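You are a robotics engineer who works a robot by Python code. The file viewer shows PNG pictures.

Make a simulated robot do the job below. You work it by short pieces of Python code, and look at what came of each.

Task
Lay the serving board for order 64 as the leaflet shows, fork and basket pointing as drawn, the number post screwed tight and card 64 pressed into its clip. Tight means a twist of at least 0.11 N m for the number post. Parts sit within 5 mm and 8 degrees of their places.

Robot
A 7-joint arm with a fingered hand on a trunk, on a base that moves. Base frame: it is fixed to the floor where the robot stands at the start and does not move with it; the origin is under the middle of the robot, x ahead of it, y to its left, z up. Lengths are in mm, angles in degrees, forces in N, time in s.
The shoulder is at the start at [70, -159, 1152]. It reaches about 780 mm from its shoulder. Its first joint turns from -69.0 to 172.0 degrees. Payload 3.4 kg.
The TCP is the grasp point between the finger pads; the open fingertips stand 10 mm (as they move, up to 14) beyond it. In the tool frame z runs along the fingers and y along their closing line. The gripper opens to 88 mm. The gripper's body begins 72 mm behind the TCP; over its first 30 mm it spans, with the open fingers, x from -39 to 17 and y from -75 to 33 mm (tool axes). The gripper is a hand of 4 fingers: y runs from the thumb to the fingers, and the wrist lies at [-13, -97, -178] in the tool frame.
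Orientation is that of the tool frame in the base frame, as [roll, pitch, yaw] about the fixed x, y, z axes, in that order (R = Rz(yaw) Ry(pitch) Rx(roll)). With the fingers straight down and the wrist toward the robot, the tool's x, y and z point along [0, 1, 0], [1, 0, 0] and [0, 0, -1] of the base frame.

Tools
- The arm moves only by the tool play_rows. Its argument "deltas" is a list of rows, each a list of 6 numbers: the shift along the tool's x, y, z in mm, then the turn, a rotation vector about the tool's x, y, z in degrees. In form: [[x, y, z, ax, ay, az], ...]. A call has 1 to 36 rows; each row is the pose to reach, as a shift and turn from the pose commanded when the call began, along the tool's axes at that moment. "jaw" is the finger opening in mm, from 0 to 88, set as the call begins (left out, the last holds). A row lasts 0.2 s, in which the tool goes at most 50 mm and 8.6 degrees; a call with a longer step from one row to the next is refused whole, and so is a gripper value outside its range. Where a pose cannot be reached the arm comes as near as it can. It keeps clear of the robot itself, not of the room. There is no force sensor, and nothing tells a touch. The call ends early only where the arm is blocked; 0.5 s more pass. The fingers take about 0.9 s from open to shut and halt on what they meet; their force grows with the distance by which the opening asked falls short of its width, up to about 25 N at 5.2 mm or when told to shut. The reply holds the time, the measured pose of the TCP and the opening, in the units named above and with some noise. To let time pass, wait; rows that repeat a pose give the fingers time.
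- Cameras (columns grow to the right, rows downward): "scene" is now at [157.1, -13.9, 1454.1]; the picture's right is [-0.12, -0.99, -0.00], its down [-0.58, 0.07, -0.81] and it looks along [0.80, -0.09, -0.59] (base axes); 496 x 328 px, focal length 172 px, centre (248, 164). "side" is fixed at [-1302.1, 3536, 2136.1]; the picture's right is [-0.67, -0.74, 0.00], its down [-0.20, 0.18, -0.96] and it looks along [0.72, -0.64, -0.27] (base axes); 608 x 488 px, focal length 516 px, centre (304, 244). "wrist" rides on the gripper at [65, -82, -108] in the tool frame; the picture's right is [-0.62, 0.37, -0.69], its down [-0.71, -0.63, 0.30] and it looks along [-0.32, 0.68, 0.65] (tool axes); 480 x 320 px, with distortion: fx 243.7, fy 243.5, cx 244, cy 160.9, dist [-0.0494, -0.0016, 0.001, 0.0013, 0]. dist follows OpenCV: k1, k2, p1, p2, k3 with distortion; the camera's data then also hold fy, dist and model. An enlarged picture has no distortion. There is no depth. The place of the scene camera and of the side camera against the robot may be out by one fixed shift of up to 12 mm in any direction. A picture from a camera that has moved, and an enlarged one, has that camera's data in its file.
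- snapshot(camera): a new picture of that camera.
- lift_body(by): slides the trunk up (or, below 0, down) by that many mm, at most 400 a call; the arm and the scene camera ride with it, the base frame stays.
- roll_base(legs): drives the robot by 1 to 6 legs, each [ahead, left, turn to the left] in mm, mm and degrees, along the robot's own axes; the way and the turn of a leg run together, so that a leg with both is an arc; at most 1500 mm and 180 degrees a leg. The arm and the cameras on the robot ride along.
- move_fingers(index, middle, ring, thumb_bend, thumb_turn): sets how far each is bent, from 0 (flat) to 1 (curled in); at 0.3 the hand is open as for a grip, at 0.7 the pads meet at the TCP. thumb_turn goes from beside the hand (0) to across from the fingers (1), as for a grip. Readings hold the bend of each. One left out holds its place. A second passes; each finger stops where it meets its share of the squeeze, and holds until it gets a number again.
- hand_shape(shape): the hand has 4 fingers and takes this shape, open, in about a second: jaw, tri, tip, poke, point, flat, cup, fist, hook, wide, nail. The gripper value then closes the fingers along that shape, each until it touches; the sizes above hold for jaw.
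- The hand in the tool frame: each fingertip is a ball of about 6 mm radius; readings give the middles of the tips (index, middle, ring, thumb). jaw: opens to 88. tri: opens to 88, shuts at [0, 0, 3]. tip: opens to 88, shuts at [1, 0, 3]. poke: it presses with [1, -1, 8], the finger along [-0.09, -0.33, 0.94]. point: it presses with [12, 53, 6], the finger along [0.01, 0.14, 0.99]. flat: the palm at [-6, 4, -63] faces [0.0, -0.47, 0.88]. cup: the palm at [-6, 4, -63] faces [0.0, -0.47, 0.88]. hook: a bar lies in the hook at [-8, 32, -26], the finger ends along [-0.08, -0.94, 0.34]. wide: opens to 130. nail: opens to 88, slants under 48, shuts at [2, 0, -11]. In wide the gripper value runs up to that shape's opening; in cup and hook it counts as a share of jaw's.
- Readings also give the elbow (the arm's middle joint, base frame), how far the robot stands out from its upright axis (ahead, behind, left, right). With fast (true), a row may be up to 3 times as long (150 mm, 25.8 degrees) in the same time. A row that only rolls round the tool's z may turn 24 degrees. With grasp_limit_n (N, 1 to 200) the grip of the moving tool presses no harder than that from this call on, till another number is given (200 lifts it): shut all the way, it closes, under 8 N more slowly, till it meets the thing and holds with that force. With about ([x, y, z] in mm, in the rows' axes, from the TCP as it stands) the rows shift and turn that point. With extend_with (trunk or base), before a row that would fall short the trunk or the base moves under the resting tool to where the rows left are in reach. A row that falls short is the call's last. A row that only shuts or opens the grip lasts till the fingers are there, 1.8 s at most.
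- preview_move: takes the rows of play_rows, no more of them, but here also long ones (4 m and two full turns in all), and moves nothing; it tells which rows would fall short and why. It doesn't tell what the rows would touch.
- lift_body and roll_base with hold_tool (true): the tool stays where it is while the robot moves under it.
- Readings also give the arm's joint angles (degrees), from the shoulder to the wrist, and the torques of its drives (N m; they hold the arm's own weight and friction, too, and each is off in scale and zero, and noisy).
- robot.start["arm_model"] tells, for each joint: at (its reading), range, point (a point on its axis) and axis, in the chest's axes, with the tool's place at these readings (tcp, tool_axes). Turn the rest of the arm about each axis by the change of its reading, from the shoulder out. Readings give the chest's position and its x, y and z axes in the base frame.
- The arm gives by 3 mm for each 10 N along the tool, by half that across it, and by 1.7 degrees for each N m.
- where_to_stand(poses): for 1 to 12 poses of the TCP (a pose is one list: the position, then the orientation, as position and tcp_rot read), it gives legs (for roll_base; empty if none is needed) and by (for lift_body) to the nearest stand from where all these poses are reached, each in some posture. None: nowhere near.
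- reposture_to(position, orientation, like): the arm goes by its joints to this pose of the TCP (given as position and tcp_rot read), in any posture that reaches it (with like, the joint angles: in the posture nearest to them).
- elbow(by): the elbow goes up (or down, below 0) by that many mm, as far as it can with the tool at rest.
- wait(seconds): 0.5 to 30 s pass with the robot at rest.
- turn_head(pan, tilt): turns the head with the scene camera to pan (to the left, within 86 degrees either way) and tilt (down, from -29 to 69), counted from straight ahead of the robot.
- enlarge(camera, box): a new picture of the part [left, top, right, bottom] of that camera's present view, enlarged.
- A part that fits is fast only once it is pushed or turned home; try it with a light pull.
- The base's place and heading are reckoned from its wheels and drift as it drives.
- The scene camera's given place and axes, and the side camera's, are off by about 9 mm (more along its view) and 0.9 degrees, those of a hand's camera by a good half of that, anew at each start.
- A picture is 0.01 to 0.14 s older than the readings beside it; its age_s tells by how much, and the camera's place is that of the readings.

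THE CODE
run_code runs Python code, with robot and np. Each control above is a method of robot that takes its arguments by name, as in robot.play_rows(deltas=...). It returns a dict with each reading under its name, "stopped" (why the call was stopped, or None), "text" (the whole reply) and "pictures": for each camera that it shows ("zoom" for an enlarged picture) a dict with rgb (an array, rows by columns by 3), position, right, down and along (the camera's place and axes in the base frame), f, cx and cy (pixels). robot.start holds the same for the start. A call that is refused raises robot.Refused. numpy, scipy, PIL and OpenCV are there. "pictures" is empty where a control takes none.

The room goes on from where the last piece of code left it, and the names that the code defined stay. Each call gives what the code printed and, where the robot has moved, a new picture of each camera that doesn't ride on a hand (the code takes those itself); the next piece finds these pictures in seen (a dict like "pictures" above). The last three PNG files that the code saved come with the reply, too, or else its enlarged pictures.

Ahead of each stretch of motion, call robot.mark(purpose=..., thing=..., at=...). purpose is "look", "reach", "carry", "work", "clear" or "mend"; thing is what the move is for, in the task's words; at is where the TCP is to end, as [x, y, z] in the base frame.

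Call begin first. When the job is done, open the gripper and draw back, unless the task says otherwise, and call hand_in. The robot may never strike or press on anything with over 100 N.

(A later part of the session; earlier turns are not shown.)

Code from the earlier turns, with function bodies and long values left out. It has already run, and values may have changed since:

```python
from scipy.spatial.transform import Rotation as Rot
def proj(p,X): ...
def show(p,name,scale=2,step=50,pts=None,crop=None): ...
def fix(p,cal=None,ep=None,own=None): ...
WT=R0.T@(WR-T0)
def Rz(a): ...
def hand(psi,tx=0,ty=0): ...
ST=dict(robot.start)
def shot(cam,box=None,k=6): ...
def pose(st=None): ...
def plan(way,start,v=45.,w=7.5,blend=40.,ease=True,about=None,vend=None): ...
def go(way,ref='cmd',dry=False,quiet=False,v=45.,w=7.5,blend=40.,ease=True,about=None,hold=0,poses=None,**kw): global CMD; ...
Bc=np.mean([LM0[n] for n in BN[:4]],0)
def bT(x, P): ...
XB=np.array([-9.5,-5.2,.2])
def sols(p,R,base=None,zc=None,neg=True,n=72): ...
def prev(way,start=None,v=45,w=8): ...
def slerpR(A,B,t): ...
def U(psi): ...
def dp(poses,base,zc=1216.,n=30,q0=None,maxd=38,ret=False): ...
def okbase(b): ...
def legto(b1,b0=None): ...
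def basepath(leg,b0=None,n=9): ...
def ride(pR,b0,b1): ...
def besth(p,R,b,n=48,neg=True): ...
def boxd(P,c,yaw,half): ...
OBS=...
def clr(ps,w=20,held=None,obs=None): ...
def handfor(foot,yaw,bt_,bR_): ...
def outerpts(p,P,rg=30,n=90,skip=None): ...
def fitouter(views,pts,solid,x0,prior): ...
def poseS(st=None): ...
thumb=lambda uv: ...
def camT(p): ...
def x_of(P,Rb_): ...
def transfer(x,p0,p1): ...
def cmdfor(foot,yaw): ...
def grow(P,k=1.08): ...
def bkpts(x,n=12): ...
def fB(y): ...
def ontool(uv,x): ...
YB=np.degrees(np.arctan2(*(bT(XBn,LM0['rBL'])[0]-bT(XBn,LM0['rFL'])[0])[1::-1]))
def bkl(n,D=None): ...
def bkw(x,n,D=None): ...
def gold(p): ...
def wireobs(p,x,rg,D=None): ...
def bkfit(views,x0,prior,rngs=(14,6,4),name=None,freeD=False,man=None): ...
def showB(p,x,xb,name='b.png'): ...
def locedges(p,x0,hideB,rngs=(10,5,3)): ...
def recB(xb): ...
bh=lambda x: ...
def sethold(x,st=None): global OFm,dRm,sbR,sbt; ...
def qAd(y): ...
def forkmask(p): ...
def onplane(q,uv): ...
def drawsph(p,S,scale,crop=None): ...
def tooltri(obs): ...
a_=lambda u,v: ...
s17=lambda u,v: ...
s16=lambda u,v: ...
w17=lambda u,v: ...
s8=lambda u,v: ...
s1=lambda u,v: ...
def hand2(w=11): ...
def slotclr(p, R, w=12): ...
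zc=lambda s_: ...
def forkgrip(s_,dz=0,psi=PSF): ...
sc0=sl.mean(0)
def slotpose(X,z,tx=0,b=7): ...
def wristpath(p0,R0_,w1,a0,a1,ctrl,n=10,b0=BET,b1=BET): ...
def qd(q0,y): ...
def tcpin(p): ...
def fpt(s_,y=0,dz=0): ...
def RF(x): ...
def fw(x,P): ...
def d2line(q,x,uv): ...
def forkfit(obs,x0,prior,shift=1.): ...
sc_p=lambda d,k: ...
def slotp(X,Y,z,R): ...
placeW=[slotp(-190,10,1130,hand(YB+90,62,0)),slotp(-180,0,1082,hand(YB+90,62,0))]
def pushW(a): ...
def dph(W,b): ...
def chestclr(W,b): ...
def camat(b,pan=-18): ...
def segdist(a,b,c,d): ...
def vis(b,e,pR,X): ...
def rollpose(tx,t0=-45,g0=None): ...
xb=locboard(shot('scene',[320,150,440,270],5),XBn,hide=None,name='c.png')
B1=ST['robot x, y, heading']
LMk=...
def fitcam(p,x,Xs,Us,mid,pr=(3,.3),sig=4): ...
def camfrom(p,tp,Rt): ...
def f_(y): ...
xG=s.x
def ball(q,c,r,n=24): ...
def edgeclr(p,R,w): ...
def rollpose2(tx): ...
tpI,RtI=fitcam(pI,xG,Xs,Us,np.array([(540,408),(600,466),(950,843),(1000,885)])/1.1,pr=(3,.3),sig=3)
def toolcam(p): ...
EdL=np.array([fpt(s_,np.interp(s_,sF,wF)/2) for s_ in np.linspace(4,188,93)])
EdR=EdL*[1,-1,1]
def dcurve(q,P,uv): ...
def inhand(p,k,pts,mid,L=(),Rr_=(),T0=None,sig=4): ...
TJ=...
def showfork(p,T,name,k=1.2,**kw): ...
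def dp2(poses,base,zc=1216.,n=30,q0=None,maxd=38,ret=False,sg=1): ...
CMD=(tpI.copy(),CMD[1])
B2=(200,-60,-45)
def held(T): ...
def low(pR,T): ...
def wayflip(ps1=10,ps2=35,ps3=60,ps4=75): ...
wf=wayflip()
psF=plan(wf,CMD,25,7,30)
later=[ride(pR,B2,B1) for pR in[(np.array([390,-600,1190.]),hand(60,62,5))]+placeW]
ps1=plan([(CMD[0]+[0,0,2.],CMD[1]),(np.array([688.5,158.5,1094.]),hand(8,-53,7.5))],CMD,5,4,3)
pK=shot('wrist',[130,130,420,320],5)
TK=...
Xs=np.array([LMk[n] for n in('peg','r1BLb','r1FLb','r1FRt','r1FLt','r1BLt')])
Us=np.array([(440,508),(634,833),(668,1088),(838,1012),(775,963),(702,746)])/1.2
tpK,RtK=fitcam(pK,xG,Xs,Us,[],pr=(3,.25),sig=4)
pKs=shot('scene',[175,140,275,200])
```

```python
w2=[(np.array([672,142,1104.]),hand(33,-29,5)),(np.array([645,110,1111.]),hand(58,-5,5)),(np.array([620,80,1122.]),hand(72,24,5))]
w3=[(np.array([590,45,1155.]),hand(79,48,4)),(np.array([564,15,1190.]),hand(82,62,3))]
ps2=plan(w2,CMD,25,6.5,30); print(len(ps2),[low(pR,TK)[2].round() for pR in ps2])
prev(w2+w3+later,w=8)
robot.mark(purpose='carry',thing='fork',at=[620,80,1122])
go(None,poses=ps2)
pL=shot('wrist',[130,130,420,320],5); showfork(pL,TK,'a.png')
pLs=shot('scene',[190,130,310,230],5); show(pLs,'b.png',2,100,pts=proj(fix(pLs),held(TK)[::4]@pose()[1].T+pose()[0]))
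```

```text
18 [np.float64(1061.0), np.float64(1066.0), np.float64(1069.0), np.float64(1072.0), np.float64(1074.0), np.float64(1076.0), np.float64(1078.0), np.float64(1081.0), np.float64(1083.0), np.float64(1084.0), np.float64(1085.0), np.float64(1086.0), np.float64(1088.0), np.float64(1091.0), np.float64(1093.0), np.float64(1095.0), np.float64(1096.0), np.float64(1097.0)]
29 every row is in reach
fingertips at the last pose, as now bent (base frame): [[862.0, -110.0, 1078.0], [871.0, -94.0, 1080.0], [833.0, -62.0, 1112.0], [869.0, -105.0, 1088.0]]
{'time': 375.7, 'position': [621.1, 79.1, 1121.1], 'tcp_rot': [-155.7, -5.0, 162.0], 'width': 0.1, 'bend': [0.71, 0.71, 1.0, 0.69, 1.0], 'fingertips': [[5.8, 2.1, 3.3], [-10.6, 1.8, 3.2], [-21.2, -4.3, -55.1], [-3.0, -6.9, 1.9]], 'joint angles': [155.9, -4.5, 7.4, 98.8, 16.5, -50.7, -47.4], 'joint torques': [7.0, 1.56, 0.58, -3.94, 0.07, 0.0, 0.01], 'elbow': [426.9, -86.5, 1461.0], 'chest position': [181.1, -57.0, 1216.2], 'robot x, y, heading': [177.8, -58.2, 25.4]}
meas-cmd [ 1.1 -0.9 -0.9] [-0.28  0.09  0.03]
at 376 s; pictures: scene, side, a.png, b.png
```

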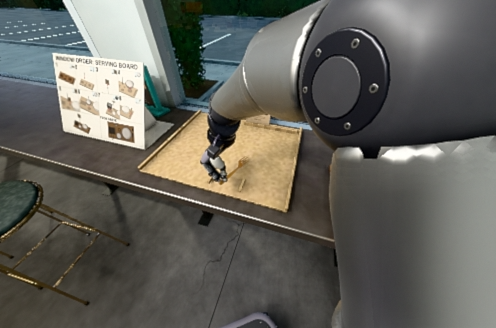

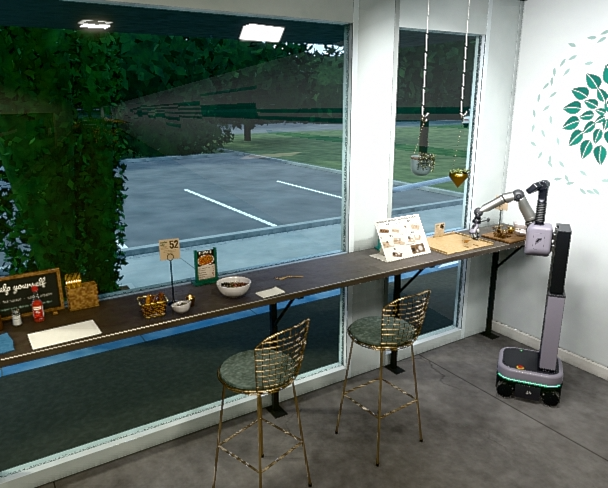

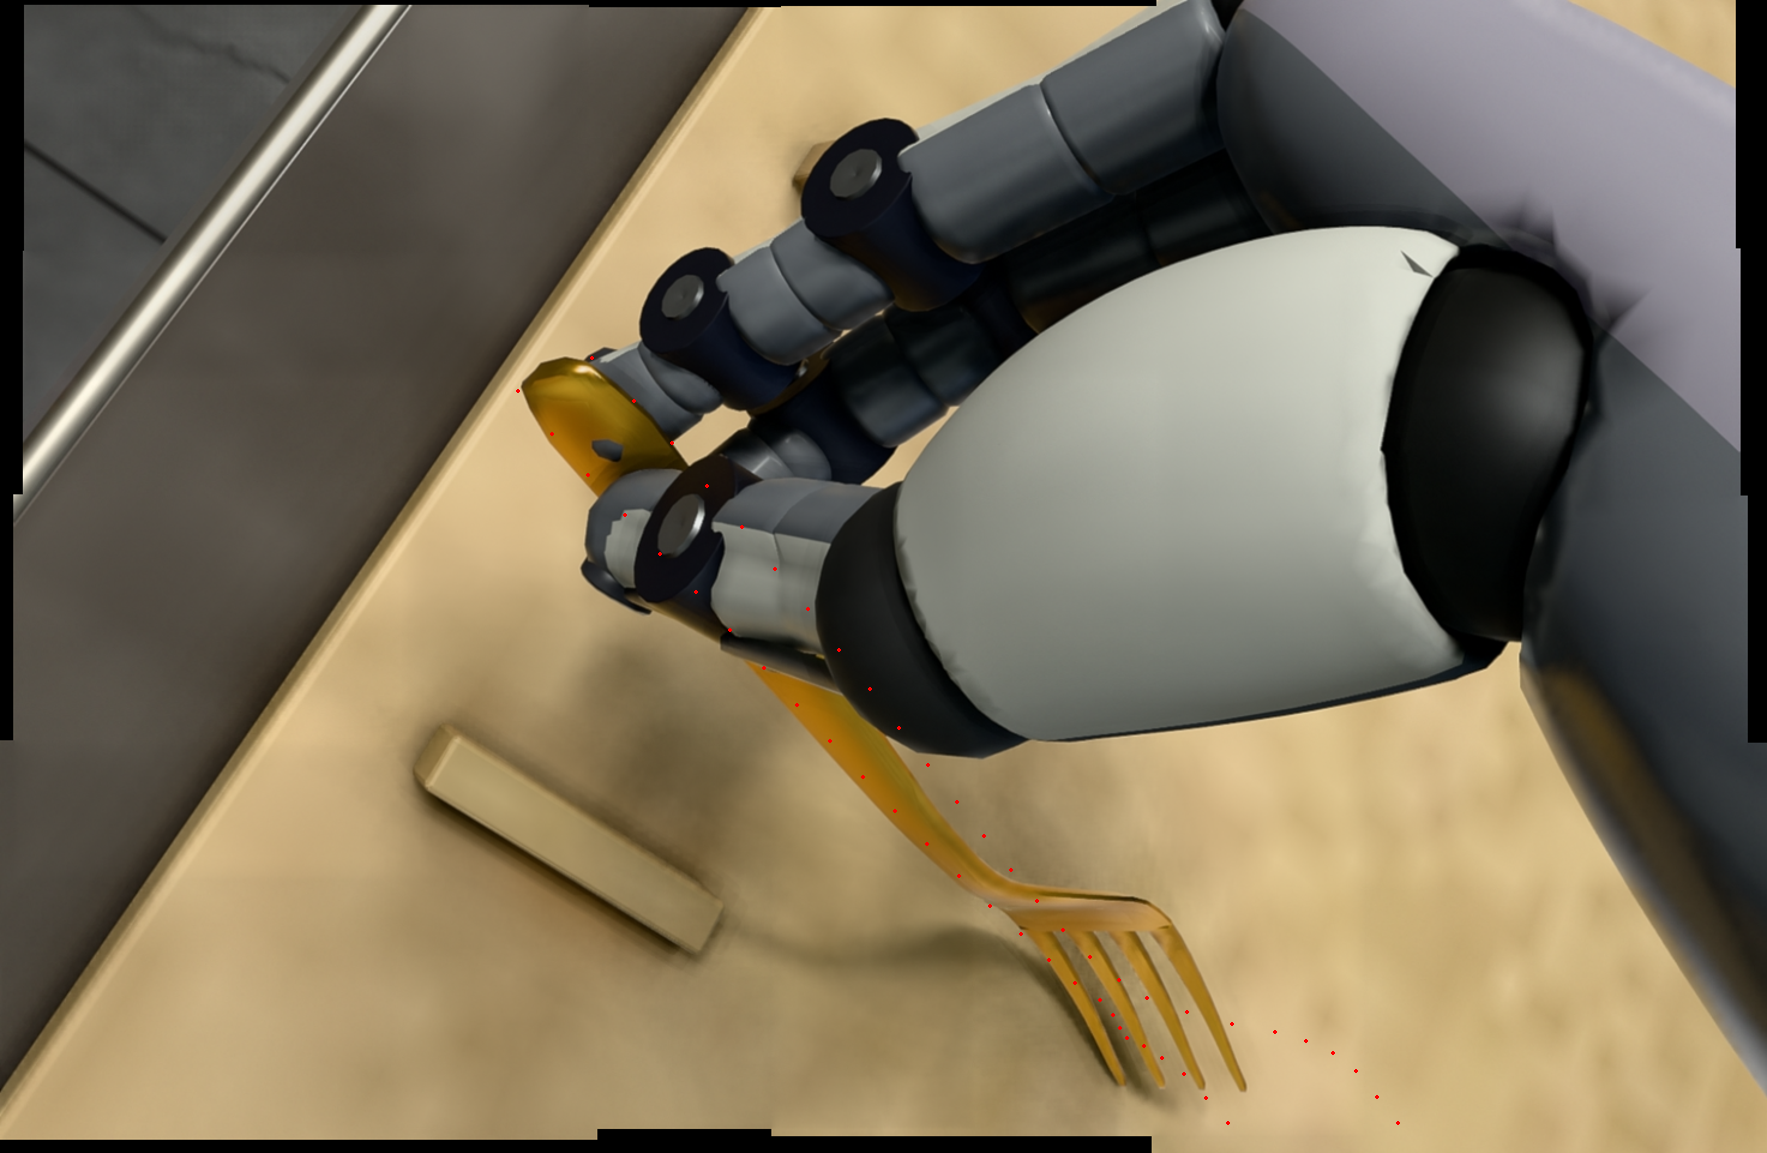

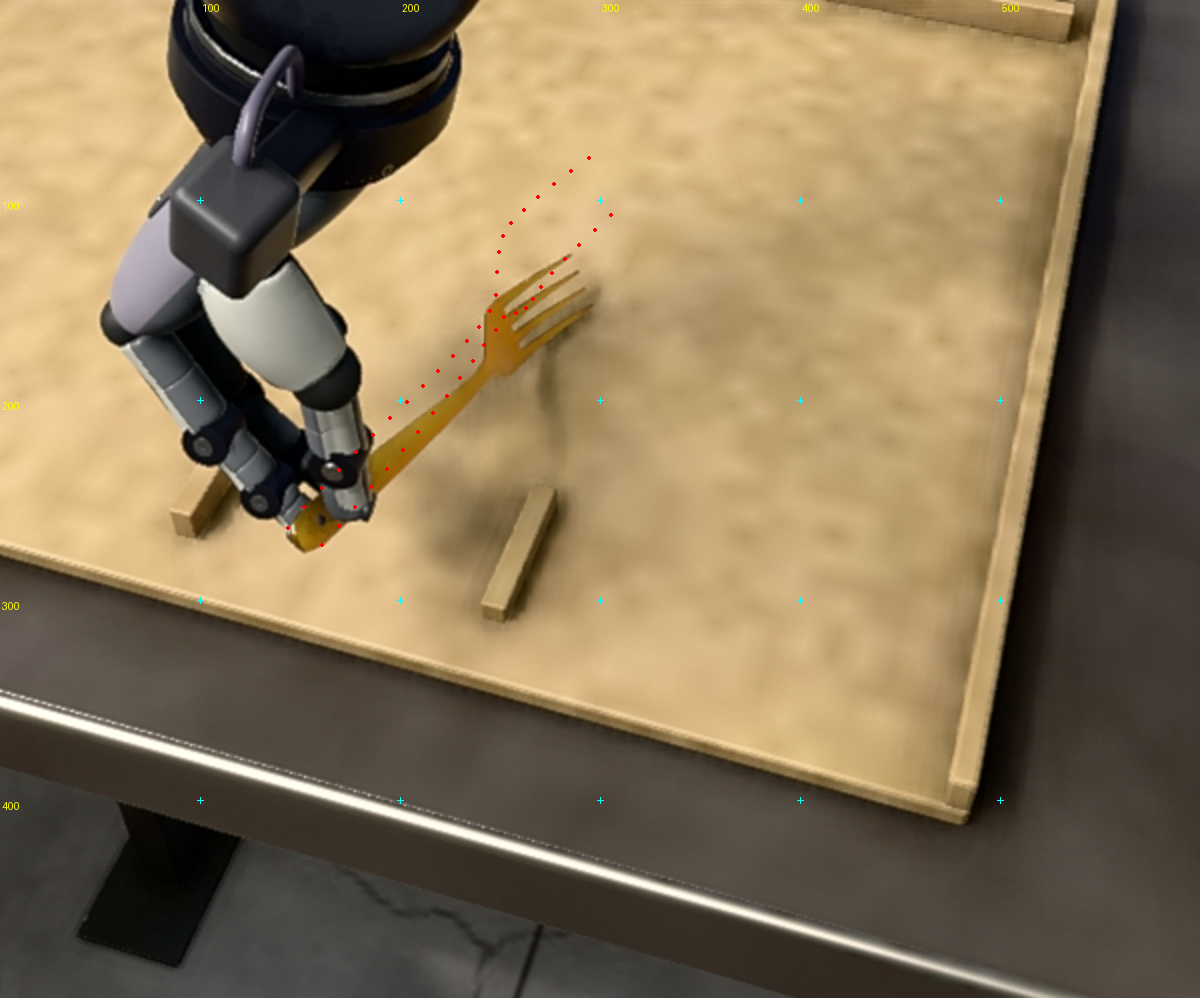

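```python
TL=inhand(pL,1.2,{'end':(543,372),'c1':(1170,925),'c2':(1019,927),'t1':(1243,1089),'t2':(1202,1087),'t3':(1162,1085),'t4':(1121,1083)},[(575,402),(640,458),(810,690),(880,780),(950,860),(1000,893)],T0=TK)
tpL,RtL=tcpin(pL); print(tpL,CMD[0]); print('lowest',low((tpL,RtL),TL))
def attitude(R,T):
    Rw=R@T[0]; a=Rw[:,0]; hd=np.degrees(np.arctan2(a[1],a[0])); pt=-np.degrees(np.arcsin(a[2])); M=(Rz(hd)@Rot.from_euler('y',pt,degrees=True).as_matrix()).T@Rw
    return np.round([np.degrees(np.arctan2(M[2,1],M[1,1])),pt,hd],1)
print('roll,pitch,heading',attitude(RtL,TL))
showfork(pL,TL,'a.png'); show(pLs,'b.png',2,100,pts=proj(fix(pLs),held(TL)[::4]@RtL.T+tpL))
def hpose(T,P,att,s_=19):  # TCP pose that puts fork station s_ at P with the attitude (roll,pitch,heading)
    R=RF(np.r_[0,0,0,att])@T[0].T; return np.array(P,float)-R@(T[0]@fpt(s_)+T[1]),R
def hangles(R):
    M=R; a=M[:,0]; psi=np.degrees(np.arctan2(a[1],a[0]))-90; ty=np.degrees(np.arcsin(a[2])); N=hand(psi,0,ty).T@R; return np.round([psi,np.degrees(np.arctan2(N[2,1],N[1,1])),ty],1)
print(hangles(RtL))
for att in[(0,10,-20),(0,4,YB),(10,4,YB)]: print(att,hangles(hpose(TL,[0,0,0],att)[1]))
```

```text
d [-0.6  -0.24  0.69  0.81 12.11 -7.79] sd [0.7  0.67 1.01 1.67 0.28 0.27] res [ 0.6 -0.3 -0.1 -0.1 -0.3 -0.5  0.2  0.3 -0.   0.2 -0.3  0.2 -0.   0.2  0.1  3.   0.2 -0.4 -1.  -0.4 -0.2 -0.3 -0.   0.1  0.   0.6 -0.4]
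s=0,19,92,148,190 in tool [[  17.61   -3.23   -0.59]
 [  -1.01   -1.74    3.2 ]
 [ -72.83    2.42   17.6 ]
 [-125.29   19.94   30.2 ]
 [-167.87   15.45   37.74]] 
face normal [-0.18 -0.98 -0.11]
[ 620.31   79.46 1123.41] [ 620.   80. 1122.]
lowest [ 769.37   24.16 1059.78]
roll,pitch,heading [ 59.3  19.7 -14.6]
[72.  24.3  5. ]
(0, 10, -20) [80.8 81.9 -0.5]
(0, 4, np.float64(-8.37423794239272)) [-267.5   83.1   -6.4]
(10, 4, np.float64(-8.37423794239272)) [-269.5   73.2   -8.1]
at 376 s; pictures: a.png, b.png
```

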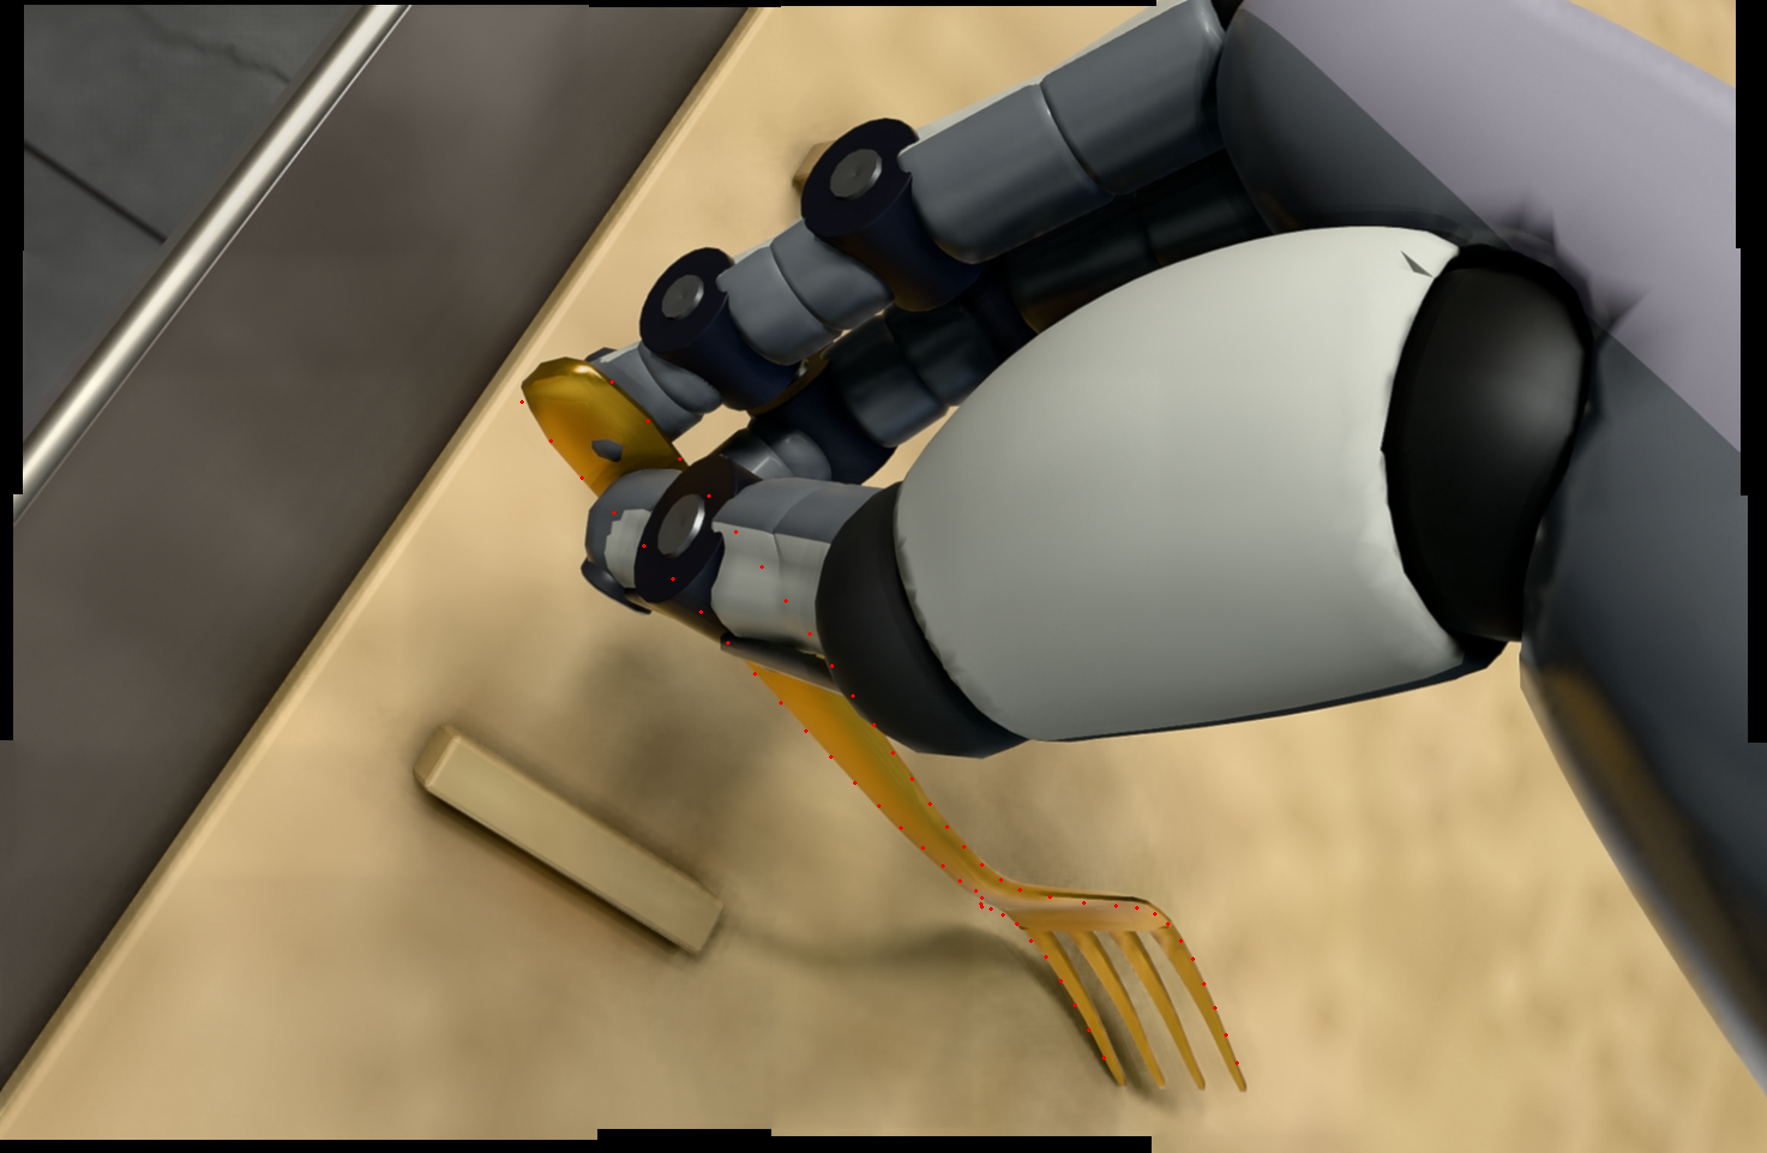

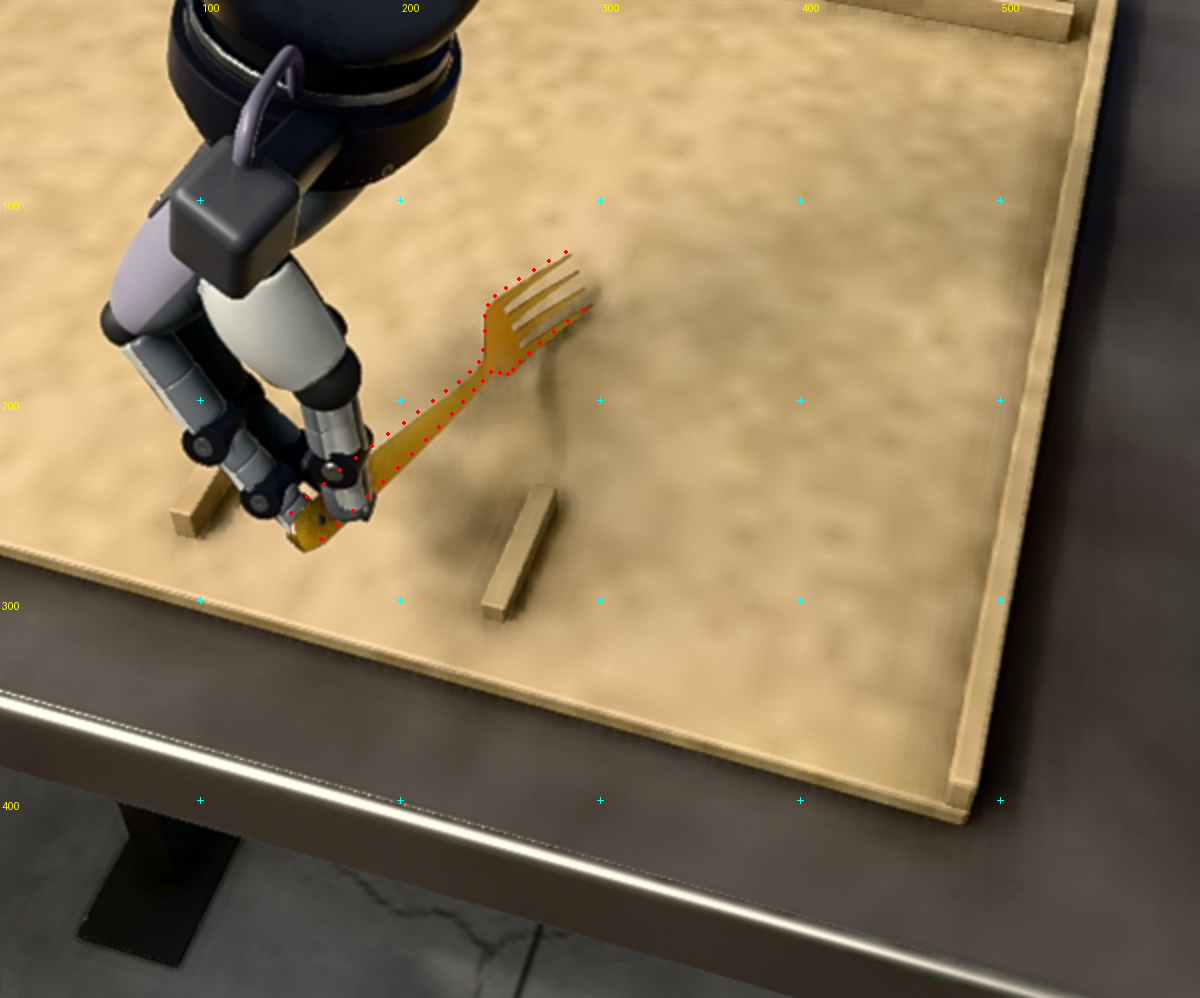

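```python
def atlow(T,xy,rl,hd,zp,zl):
    f=lambda pt:low(hpose(T,[*xy,zp],(rl,pt,hd)),T)[2]-zl
    from scipy.optimize import brentq
    return hpose(T,[*xy,zp],(rl,brentq(f,-5,40),hd))
CMD=(np.array([620.3,79.5,1122.2]),CMD[1])
w4=[atlow(TL,(615,68),42,-16,1117,1058.5),atlow(TL,(608,52),22,-18,1115,1059),atlow(TL,(600,35),2,-20,1118,1072)]
for p,R in w4: print(p,hangles(R),attitude(R,TL),low((p,R),TL),besth(p,R,B1)[:2])
tuck=hpose(TL,[545,-30,1215],(0,10,-25)); print(hangles(tuck[1]),besth(*tuck,B1))
def slotpose(T,Xp,Yp,z,rl,pt,dh=0): return hpose(T,np.r_[(sc0+Xp*U(YB)+Yp*U(YB+90))[:2],z],(rl,pt,YB+dh))
for rl in(0,10):
    pl=slotpose(TL,-172,0,1076,rl,5); print(rl,pl[0],hangles(pl[1]),besth(*pl,B2))
prev(w4+[tuck],w=7)
```

```text
[ 615.01   71.52 1118.38] [75.1 40.6  5. ] [ 42.  20. -16.] [ 763.61   11.03 1058.5 ] (np.float64(36.52794598432291), array([133.47,  20.44,  45.14,  87.44, -41.3 , -75.99,  -8.15]))
[ 607.78   55.77 1115.25] [78.1 59.4  6.9] [ 22.   20.7 -18. ] [ 743.82   -4.64 1059.  ] (np.float64(26.275712744958767), array([131.92,   5.53,  34.64,  77.36, -31.82, -88.72, -18.31]))
[ 599.45   38.62 1117.07] [80.5 78.5  7.3] [  2.   18.3 -20. ] [ 735.2   -26.38 1072.  ] (np.float64(14.578797680327781), array([129.32,  -8.42,  23.27,  71.56, -26.86, -99.66, -26.5 ]))
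[75.8 81.9 -0.5] (np.float64(14.443805553503864), array([ 155.27,   -7.48,   19.96,   94.27,  -22.21, -100.56,  -24.28]), array([ 414.94,  -68.64, 1455.92]))
0 [ 395.4  -718.88 1074.58] [-267.6   82.9   -5.4] (np.float64(42.22480365391243), array([ 127.78,   43.27,   32.38,   97.94, -118.56,  -56.64,  -71.03]), array([ 140.48, -478.61, 1328.74]))
10 [ 395.48 -718.67 1075.15] [-269.5   73.    -7.1] (np.float64(49.38668748092846), array([ 116.25,   52.68,   54.58,   92.88, -112.05,  -65.61,  -86.94]), array([ 115.16, -492.59, 1284.98]))
11 every row is in reach
fingertips at the last pose, as now bent (base frame): [[538.0, -27.0, 1212.0], [554.0, -31.0, 1212.0], [579.0, 21.0, 1226.0], [547.0, -30.0, 1221.0]]
at 376 s; pictures: scene, side
```

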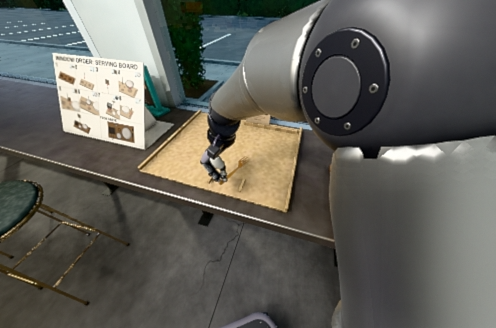

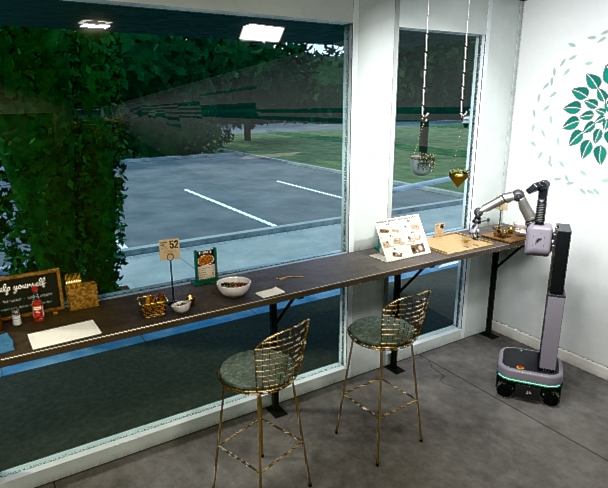

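```python
Hd=np.array([752,39.])
for hd in(-25,-15,-5,5):
    xy=Hd-132*U(hd)[:2]; pR=atlow(TL,xy,2,hd,1116,1070); print(hd,xy,hangles(pR[1]),besth(*pR,B1)[:2])
print((TL[0]@fpt(155)+TL[1])@CMD[1].T+CMD[0])
```

```text
-25 [632.37  94.79] [75.5 78.5  7.3] (-1, array([0., 0., 0., 0., 0., 0., 0.]))
-15 [624.5   73.16] [85.5 78.5  7.3] (np.float64(8.46767056341156), array([ 120.37,  -13.4 ,   23.92,   53.86,  -30.61, -106.53,  -32.42]))
-5 [620.5  50.5] [-264.5   78.5    7.3] (np.float64(14.291987686108541), array([127.16,  -8.71,  29.68,  69.94, -38.45, -99.31, -33.77]))
5 [620.5  27.5] [-254.5   78.5    7.3] (np.float64(20.245701200620644), array([131.42,  -2.75,  34.78,  83.2 , -47.55, -94.57, -34.62]))
[ 744.23   45.39 1073.64]
at 376 s; pictures: none, as the robot has not moved
```

```python
Hd=np.array([746,45.])
w4=[atlow(TL,Hd-129*U(hd)[:2],rl,hd,zp,zl) for rl,hd,zp,zl in[(42,-10,1117,1058.5),(22,-5,1115,1059),(4,0,1119,1064),(1,1,1128,1082)]]
for p,R in w4: print(p,hangles(R),attitude(R,TL),low((p,R),TL),besth(p,R,B1)[:2])
ps4=plan(w4,CMD,12,6.5,8); print(len(ps4)); r=go(None,poses=ps4,dry=True)
assert 'every row is in reach' in r['text']
robot.mark(purpose='carry',thing='fork',at=[float(v) for v in w4[-1][0]])
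go(None,poses=ps4)
pM=shot('wrist',[130,130,420,320],5); showfork(pM,TL,'a.png')
pMs=shot('scene',[190,130,310,230],5); show(pMs,'b.png',2,100,pts=proj(fix(pMs),held(TL)[::4]@pose()[1].T+pose()[0]))
```

```text
[ 618.6    70.9  1118.38] [81.1 40.6  5. ] [ 42.  20. -10.] [ 772.71   26.27 1058.5 ] (np.float64(36.85830949294467), array([133.14,  19.89,  45.38,  86.79, -41.64, -76.54, -13.93]))
[ 616.43   59.86 1115.25] [-268.9   59.4    6.9] [22.  20.7 -5. ] [ 762.57   31.6  1059.  ] (np.float64(26.115202685954998), array([132.43,   3.12,  35.1 ,  77.6 , -34.87, -87.73, -28.61]))
[ 615.24   48.26 1118.28] [-259.8   76.    10.2] [ 4.  21.6 -0. ] [ 764.08   33.5  1064.  ] (np.float64(15.826292013661018), array([127.94,  -3.75,  35.42,  74.6 , -42.72, -99.17, -35.03]))
[ 615.19   45.91 1127.02] [-258.3   79.4    7.5] [ 1.  18.4  1. ] [ 765.24   33.95 1082.  ] (np.float64(15.124840474420992), array([129.39,  -4.84,  35.64,  76.5 , -45.44, -99.88, -33.8 ]))
12
12 rows; every row is in reach
fingertips at the last pose, as now bent (base frame): [[609.0, 42.0, 1126.0], [625.0, 45.0, 1124.0], [627.0, 103.0, 1138.0], [620.0, 43.0, 1133.0]]
{'time': 378.6, 'position': [614.6, 45.0, 1126.3], 'tcp_rot': [-100.7, -7.6, -168.5], 'width': 0.1, 'bend': [0.71, 0.71, 1.0, 0.7, 1.0], 'fingertips': [[5.8, 2.1, 3.3], [-10.6, 2.7, 2.6], [-21.2, -4.3, -55.1], [-3.0, -6.9, 1.9]], 'joint angles': [134.4, -12.5, 25.9, 77.2, -34.9, -94.4, -39.8], 'joint torques': [8.56, 4.96, 1.54, -3.01, -0.36, -0.39, 0.01], 'elbow': [471.2, -13.9, 1387.3], 'chest position': [180.7, -56.6, 1216.4], 'robot x, y, heading': [177.8, -58.2, 25.4]}
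meas-cmd [-0.59 -0.91 -0.72] [ 0.1  0.1 -0.2]
at 379 s; pictures: scene, side, a.png, b.png
```

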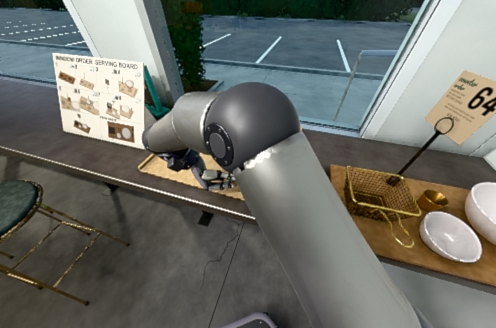

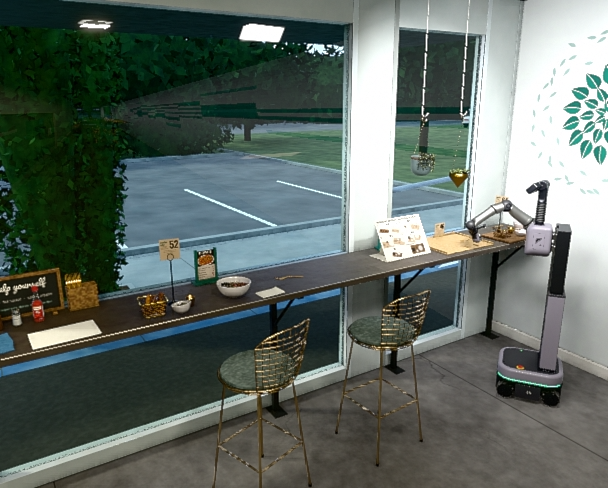

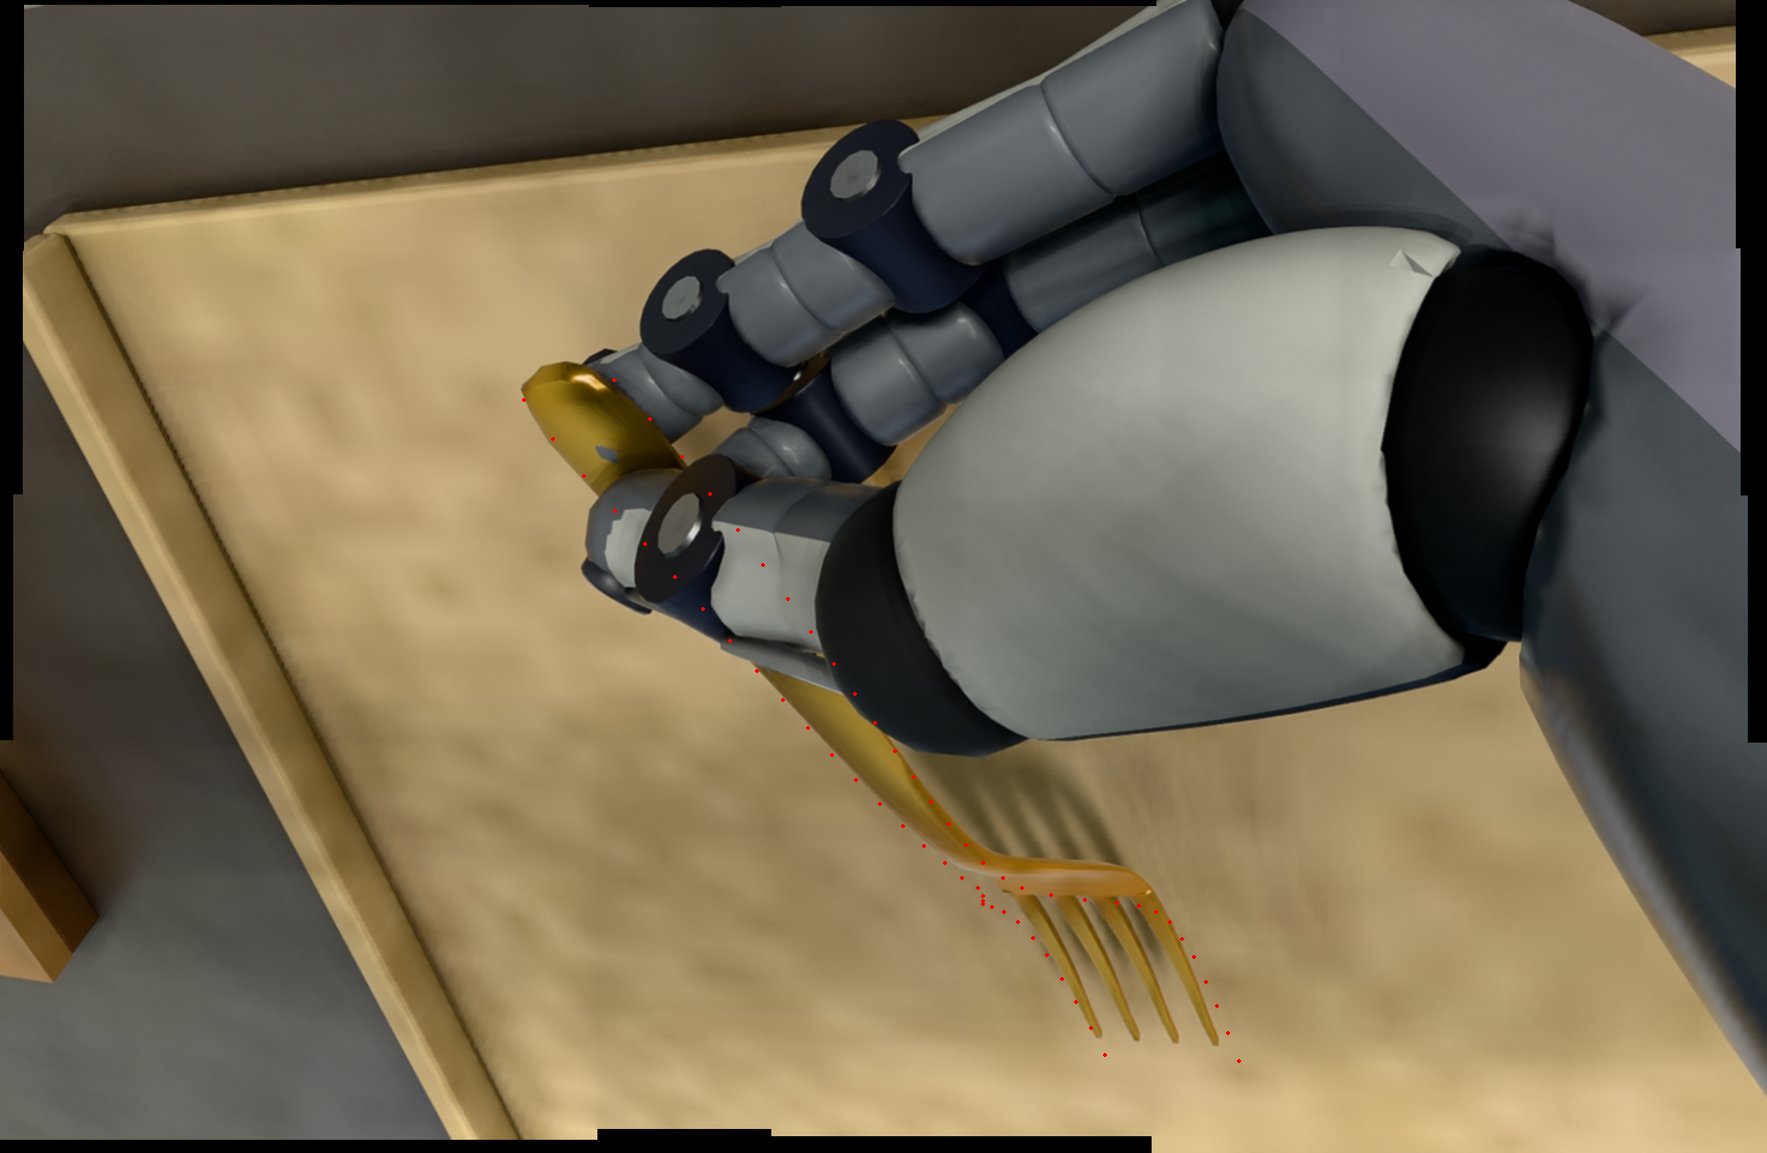

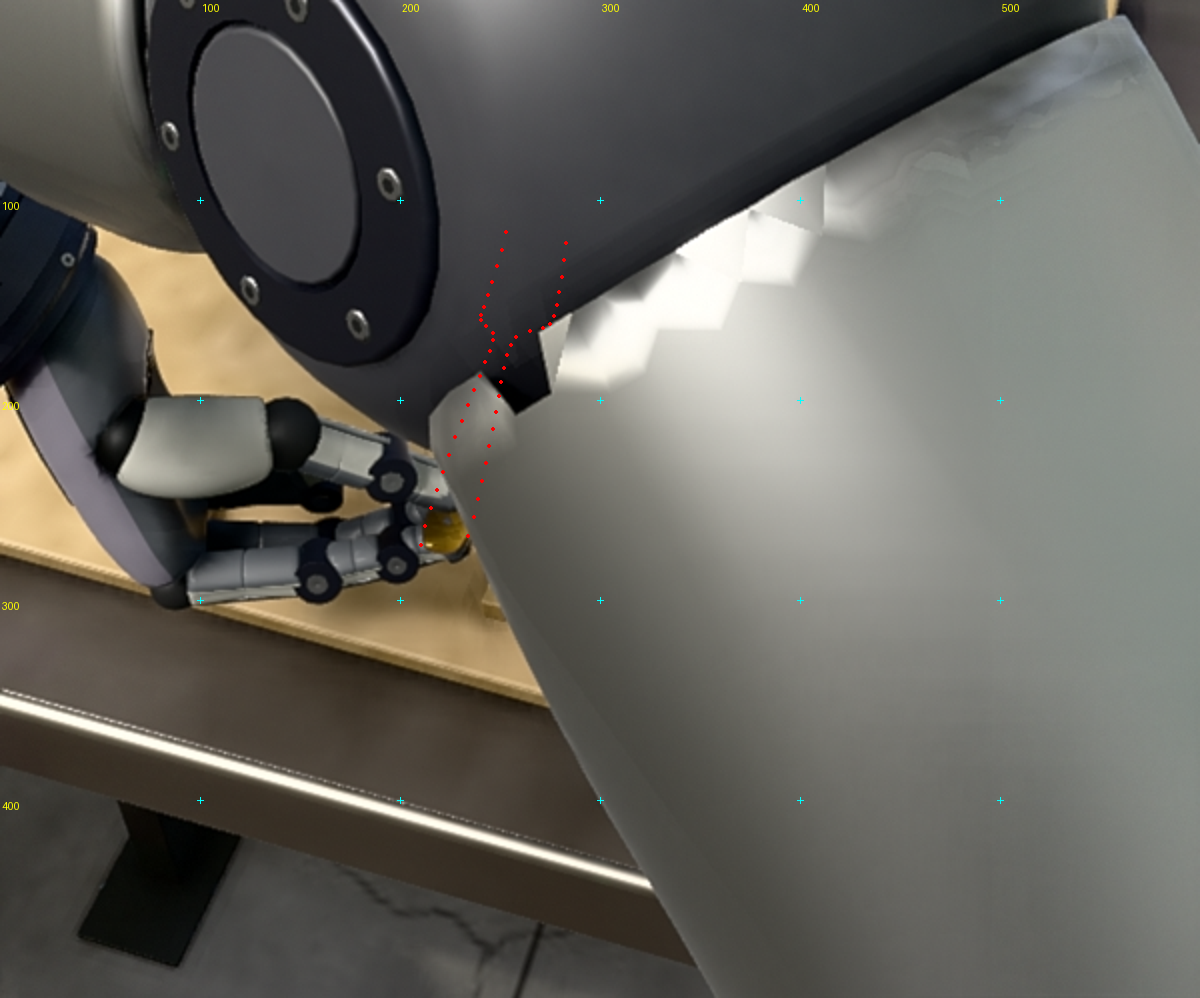

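```python
TM=inhand(pM,1.2,{'end':(544,375),'c1':(1149,892),'c2':(1004,892),'t1':(1216,1044),'t2':(1176,1041),'t3':(1137,1039),'t4':(1099,1036)},[(577,405),(640,458),(815,690),(885,775),(950,843),(1000,867)],T0=TL)
print(low(CMD,TM),attitude(CMD[1],TM))
B1=ST['robot x, y, heading']; print(B1)
# board offset in the present frame
dB=bT(xb,Bc)[0]-bT(XB,Bc)[0]; print('board shift',dB,xb,XB)
def armclr(b,pR,obs=('c64','post')):
    m,q,e=besth(*pR,b); w=pR[0]+pR[1]@WT; P=np.linspace(e,w,8); return m,{n:round(boxd(P,*OBS[n]).min()-50) for n in obs}
for xy,hd in[((545,-30),-25),((520,-60),-30),((500,-80),-20),((480,-100),-20),((480,-60),-35),((520,-120),-35)]:
    tk=hpose(TM,[*xy,1225],(0,12,hd)); leg=legto(B2); rp=[ride(tk,B1,b) for b in basepath(leg,n=15)]
    print(xy,hd,round(besth(*tk,B1)[0]),chestclr([tk],B1),clr(rp,3,held(TM),obs=['c64','post','bask','large']),rp[-1][0].round(),attitude(rp[-1][1],TM))
```

```text
d [-0.06  0.12  0.4  -1.13  1.64 -1.69] sd [0.69 0.65 1.   1.77 0.34 0.44] res [ 0.7 -0.3  0.2 -0.3 -0.6 -0.8  0.3  0.2  0.1  0.3 -0.1  0.1 -0.2  0.2  0.   2.8  0.1 -0.2 -0.6  0.2 -0.  -0.   0.   0.1 -0.1  0.1 -0.1]
s=0,19,92,148,190 in tool [[  17.38   -3.73   -0.69]
 [  -1.07   -1.62    3.6 ]
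 [ -72.29    4.96   19.93]
 [-123.83   24.28   33.65]
 [-166.29   21.21   42.48]] 
face normal [-0.21 -0.97 -0.08]
[ 765.4    30.41 1076.2 ] [ 1.6 20.5 -0.2]
[177.8, -58.2, 25.4]
board shift [6.55 3.92 0.  ] [-5.21 -3.76  0.69] [-11.76  -7.68  -0.24]
(545, -30) -25 13 294 {'c64': (93, 13, 106, 7), 'post': (133, 12, 120, 6), 'bask': (49, 8, 48, 4), 'large': (162, 14, 76, 11)} [ 353. -395. 1224.] [  0.   12.  -95.4]
(520, -60) -30 11 269 {'c64': (118, 12, 130, 6), 'post': (158, 11, 147, 5), 'bask': (64, 7, 48, 4), 'large': (180, 14, 97, 10)} [ 317. -382. 1224.] [   0.    12.  -100.4]
(500, -80) -20 9 221 {'c64': (167, 12, 139, 6), 'post': (204, 12, 158, 6), 'bask': (87, 6, 48, 4), 'large': (212, 14, 104, 11)} [ 291. -369. 1224.] [  0.   12.  -90.4]
(480, -100) -20 9 194 {'c64': (193, 12, 155, 6), 'post': (230, 11, 173, 5), 'bask': (105, 6, 48, 3), 'large': (233, 14, 118, 10)} [ 265. -357. 1224.] [  0.   12.  -90.4]
(480, -60) -35 9 242 {'c64': (145, 12, 172, 6), 'post': (183, 12, 190, 5), 'bask': (91, 8, 49, 3), 'large': (210, 14, 133, 10)} [ 304. -344. 1224.] [   0.    12.  -105.4]
(520, -120) -35 8 253 {'c64': (127, 10, 124, 4), 'post': (166, 10, 139, 4), 'bask': (65, 5, 48, 4), 'large': (181, 13, 89, 9)} [ 260. -402. 1224.] [   0.    12.  -105.4]
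at 379 s; pictures: none, as the robot has not moved
```

```python
leg=legto(B2); res=[]
for x in(480,520,560):
  for y in(-100,-150,-200):
    for hd in(-15,0,15):
        tk=hpose(TM,[x,y,1215],(0,12,hd)); rp=[ride(tk,B1,b) for b in basepath(leg,n=15)]; c=clr(rp,3,held(TM),obs=['c64','post','bask','large']); m,q,e=besth(*tk,B1)
        res.append((round(m),(x,y,hd),chestclr([tk],B1),min(c['c64'][0],c['c64'][2]),min(c['post'][0],c['post'][2]),min(c['bask'][0],c['bask'][2]),q.round()))
for r in sorted(res,key=lambda a:-a[0])[:14]: print(r)
```

```text
(12, (560, -100, -15), 254, 94, 95, 38, array([ 156.,   15.,   30.,  109.,  -45., -103.,  -20.]))
(12, (560, -100, 0), 214, 94, 91, 38, array([ 158.,   19.,   37.,  117.,  -53., -101.,  -24.]))
(11, (560, -100, 15), 171, 99, 95, 38, array([ 159.,   25.,   44.,  125.,  -60., -101.,  -28.]))
(10, (480, -100, 0), 142, 158, 171, 38, array([ 160.,   21.,   49.,  128.,  -43., -104.,  -10.]))
(10, (520, -100, -15), 218, 123, 134, 38, array([ 157.,   19.,   37.,  116.,  -43., -105.,  -11.]))
(10, (520, -100, 0), 178, 123, 131, 38, array([ 157.,   23.,   45.,  123.,  -49., -105.,  -15.]))
(9, (480, -100, 15), 98, 161, 175, 38, array([ 158.,   25.,   58.,  135.,  -48., -105.,  -14.]))
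(9, (520, -100, 15), 135, 128, 135, 38, array([ 156.,   27.,   53.,  131.,  -56., -106.,  -19.]))
(9, (560, -150, -15), 233, 89, 85, 38, array([ 159.,   27.,   30.,  117.,  -53., -106.,  -18.]))
(9, (560, -150, 0), 193, 92, 86, 38, array([ 160.,   32.,   36.,  125.,  -60., -106.,  -22.]))
(8, (480, -100, -15), 182, 157, 172, 38, array([ 162.,   18.,   40.,  122.,  -37., -103.,   -7.]))
(8, (560, -150, 15), 149, 98, 94, 38, array([ 161.,   38.,   43.,  133.,  -67., -107.,  -28.]))
(6, (480, -150, -15), 160, 150, 163, 38, array([ 164.,   31.,   39.,  131.,  -43., -108.,   -4.]))
(6, (480, -150, 0), 120, 151, 165, 38, array([ 162.,   34.,   49.,  137.,  -48., -109.,   -8.]))
at 379 s; pictures: none, as the robot has not moved
```

```python
tk=hpose(TM,[560,-80,1205],(0,8,-12)); print(besth(*tk,B1)[:2],low(tk,TM))
rp=[ride(tk,B1,b) for b in basepath(leg,n=15)]; print(clr(rp,3,held(TM),obs=['c64','post','bask','large','small','cup']))
e0=rp[-1]; print(e0[0],attitude(e0[1],TM))
w5=[slotpose(TM,-200,130,1205,0,8,-35),slotpose(TM,-190,15,1190,0,8,-3),slotpose(TM,-180,0,1140,0,8,0),slotpose(TM,-175,0,1080,0,6,0)]
ps5=plan(w5,e0,40,7,30); print(dp(ps5,B2,n=36),clr(ps5,3,held(TM),obs=['c64','post','bask','large','small']))
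for (q,e),pR in list(zip(dp(ps5,B2,n=36,ret=True),ps5))[::3]: print(q.round(),e.round(),[vis(B2,e,pR,sc0+x*U(YB)) for x in(-135,-90,-30,90)])
prev([(CMD[0]+[-8,-15,30],slerpR(CMD[1],tk[1],.3)),tk])
print(leg,[okbase(b) for b in basepath(leg)])
```

```text
(np.float64(14.910995029656533), array([ 154.8 ,   11.15,   32.78,  109.22,  -46.05, -100.09,  -16.58])) [ 698.94  -97.47 1184.69]
{'c64': (138, 12, 93, 7), 'post': (174, 11, 92, 6), 'bask': (35, 6, 38, 4), 'large': (159, 13, 52, 11), 'small': (70, 11, 63, 8), 'cup': (182, 10, 86, 8)}
[ 310.88 -425.18 1203.72] [  0.    8.  -82.4]
(14, 15) {'c64': (133, 4, 301, 5), 'post': (181, 4, 323, 6), 'bask': (133, 2, 239, 2), 'large': (43, 6, 0, 12), 'small': (72, 5, 145, 4)}
[156.   8.  30. 108. -46. -97. -22.] [ 217. -333. 1462.] [-10, -15, -22, -39]
[152.   9.  28. 102. -61. -89. -40.] [ 224. -351. 1450.] [1, -4, -12, -27]
[150.  14.  25.  99. -75. -77. -56.] [ 212. -374. 1440.] [11, 6, -1, -17]
[152.  24.  18. 102. -89. -59. -71.] [ 165. -398. 1433.] [19, 14, 9, 33]
[ 144.   30.   14.  100. -103.  -44.  -72.] [ 160. -433. 1400.] [-9, -3, 24, 79]
4 every row is in reach
fingertips at the last pose, as now bent (base frame): [[552.0, -79.0, 1202.0], [569.0, -79.0, 1202.0], [579.0, -22.0, 1216.0], [562.0, -79.0, 1211.0]]
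[23.641818464012637, 2.136820473982888, -70.4] [np.True_, np.True_, np.True_, np.True_, np.True_, np.True_, np.True_, np.True_, np.True_]
at 379 s; pictures: scene, side
```

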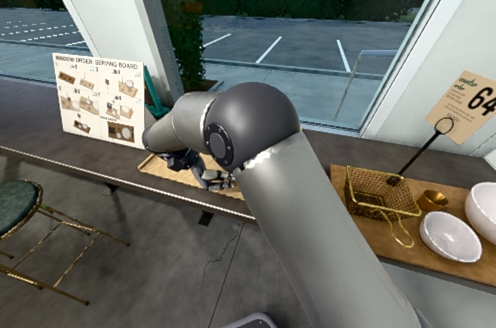

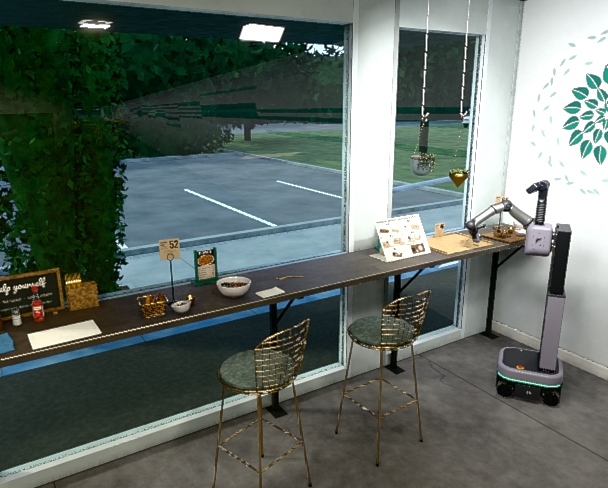

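```python
robot.mark(purpose='carry',thing='fork',at=[float(v) for v in e0[0]])
go([(CMD[0]+[-8,-15,30],slerpR(CMD[1],tk[1],.3)),tk],v=24,w=5)
pN=shot('wrist',[200,170,390,320],5); showfork(pN,TM,'a.png')
print(ST['fingertips'])
```

```text
{'time': 380.7, 'position': [558.0, -76.0, 1204.4], 'tcp_rot': [-96.4, 4.1, -179.7], 'width': 0.1, 'bend': [0.71, 0.7, 1.0, 0.69, 1.0], 'fingertips': [[6.4, 1.2, 1.2], [-5.9, 5.3, 4.2], [-21.2, -4.3, -55.1], [-1.9, -6.2, 1.5]], 'joint angles': [163.1, -3.8, 21.5, 109.9, -34.6, -89.8, -28.8], 'joint torques': [5.6, 2.34, 0.56, -3.06, -0.46, -0.4, -0.11], 'elbow': [395.5, -96.9, 1473.9], 'chest position': [180.5, -56.9, 1216.3], 'robot x, y, heading': [177.8, -58.2, 25.4]}
meas-cmd [-1.01  0.25  0.68] [-0.07  0.28  0.1 ]
[[6.4, 1.2, 1.2], [-5.9, 5.3, 4.2], [-21.2, -4.3, -55.1], [-1.9, -6.2, 1.5]]
at 381 s; pictures: scene, side, a.png
```

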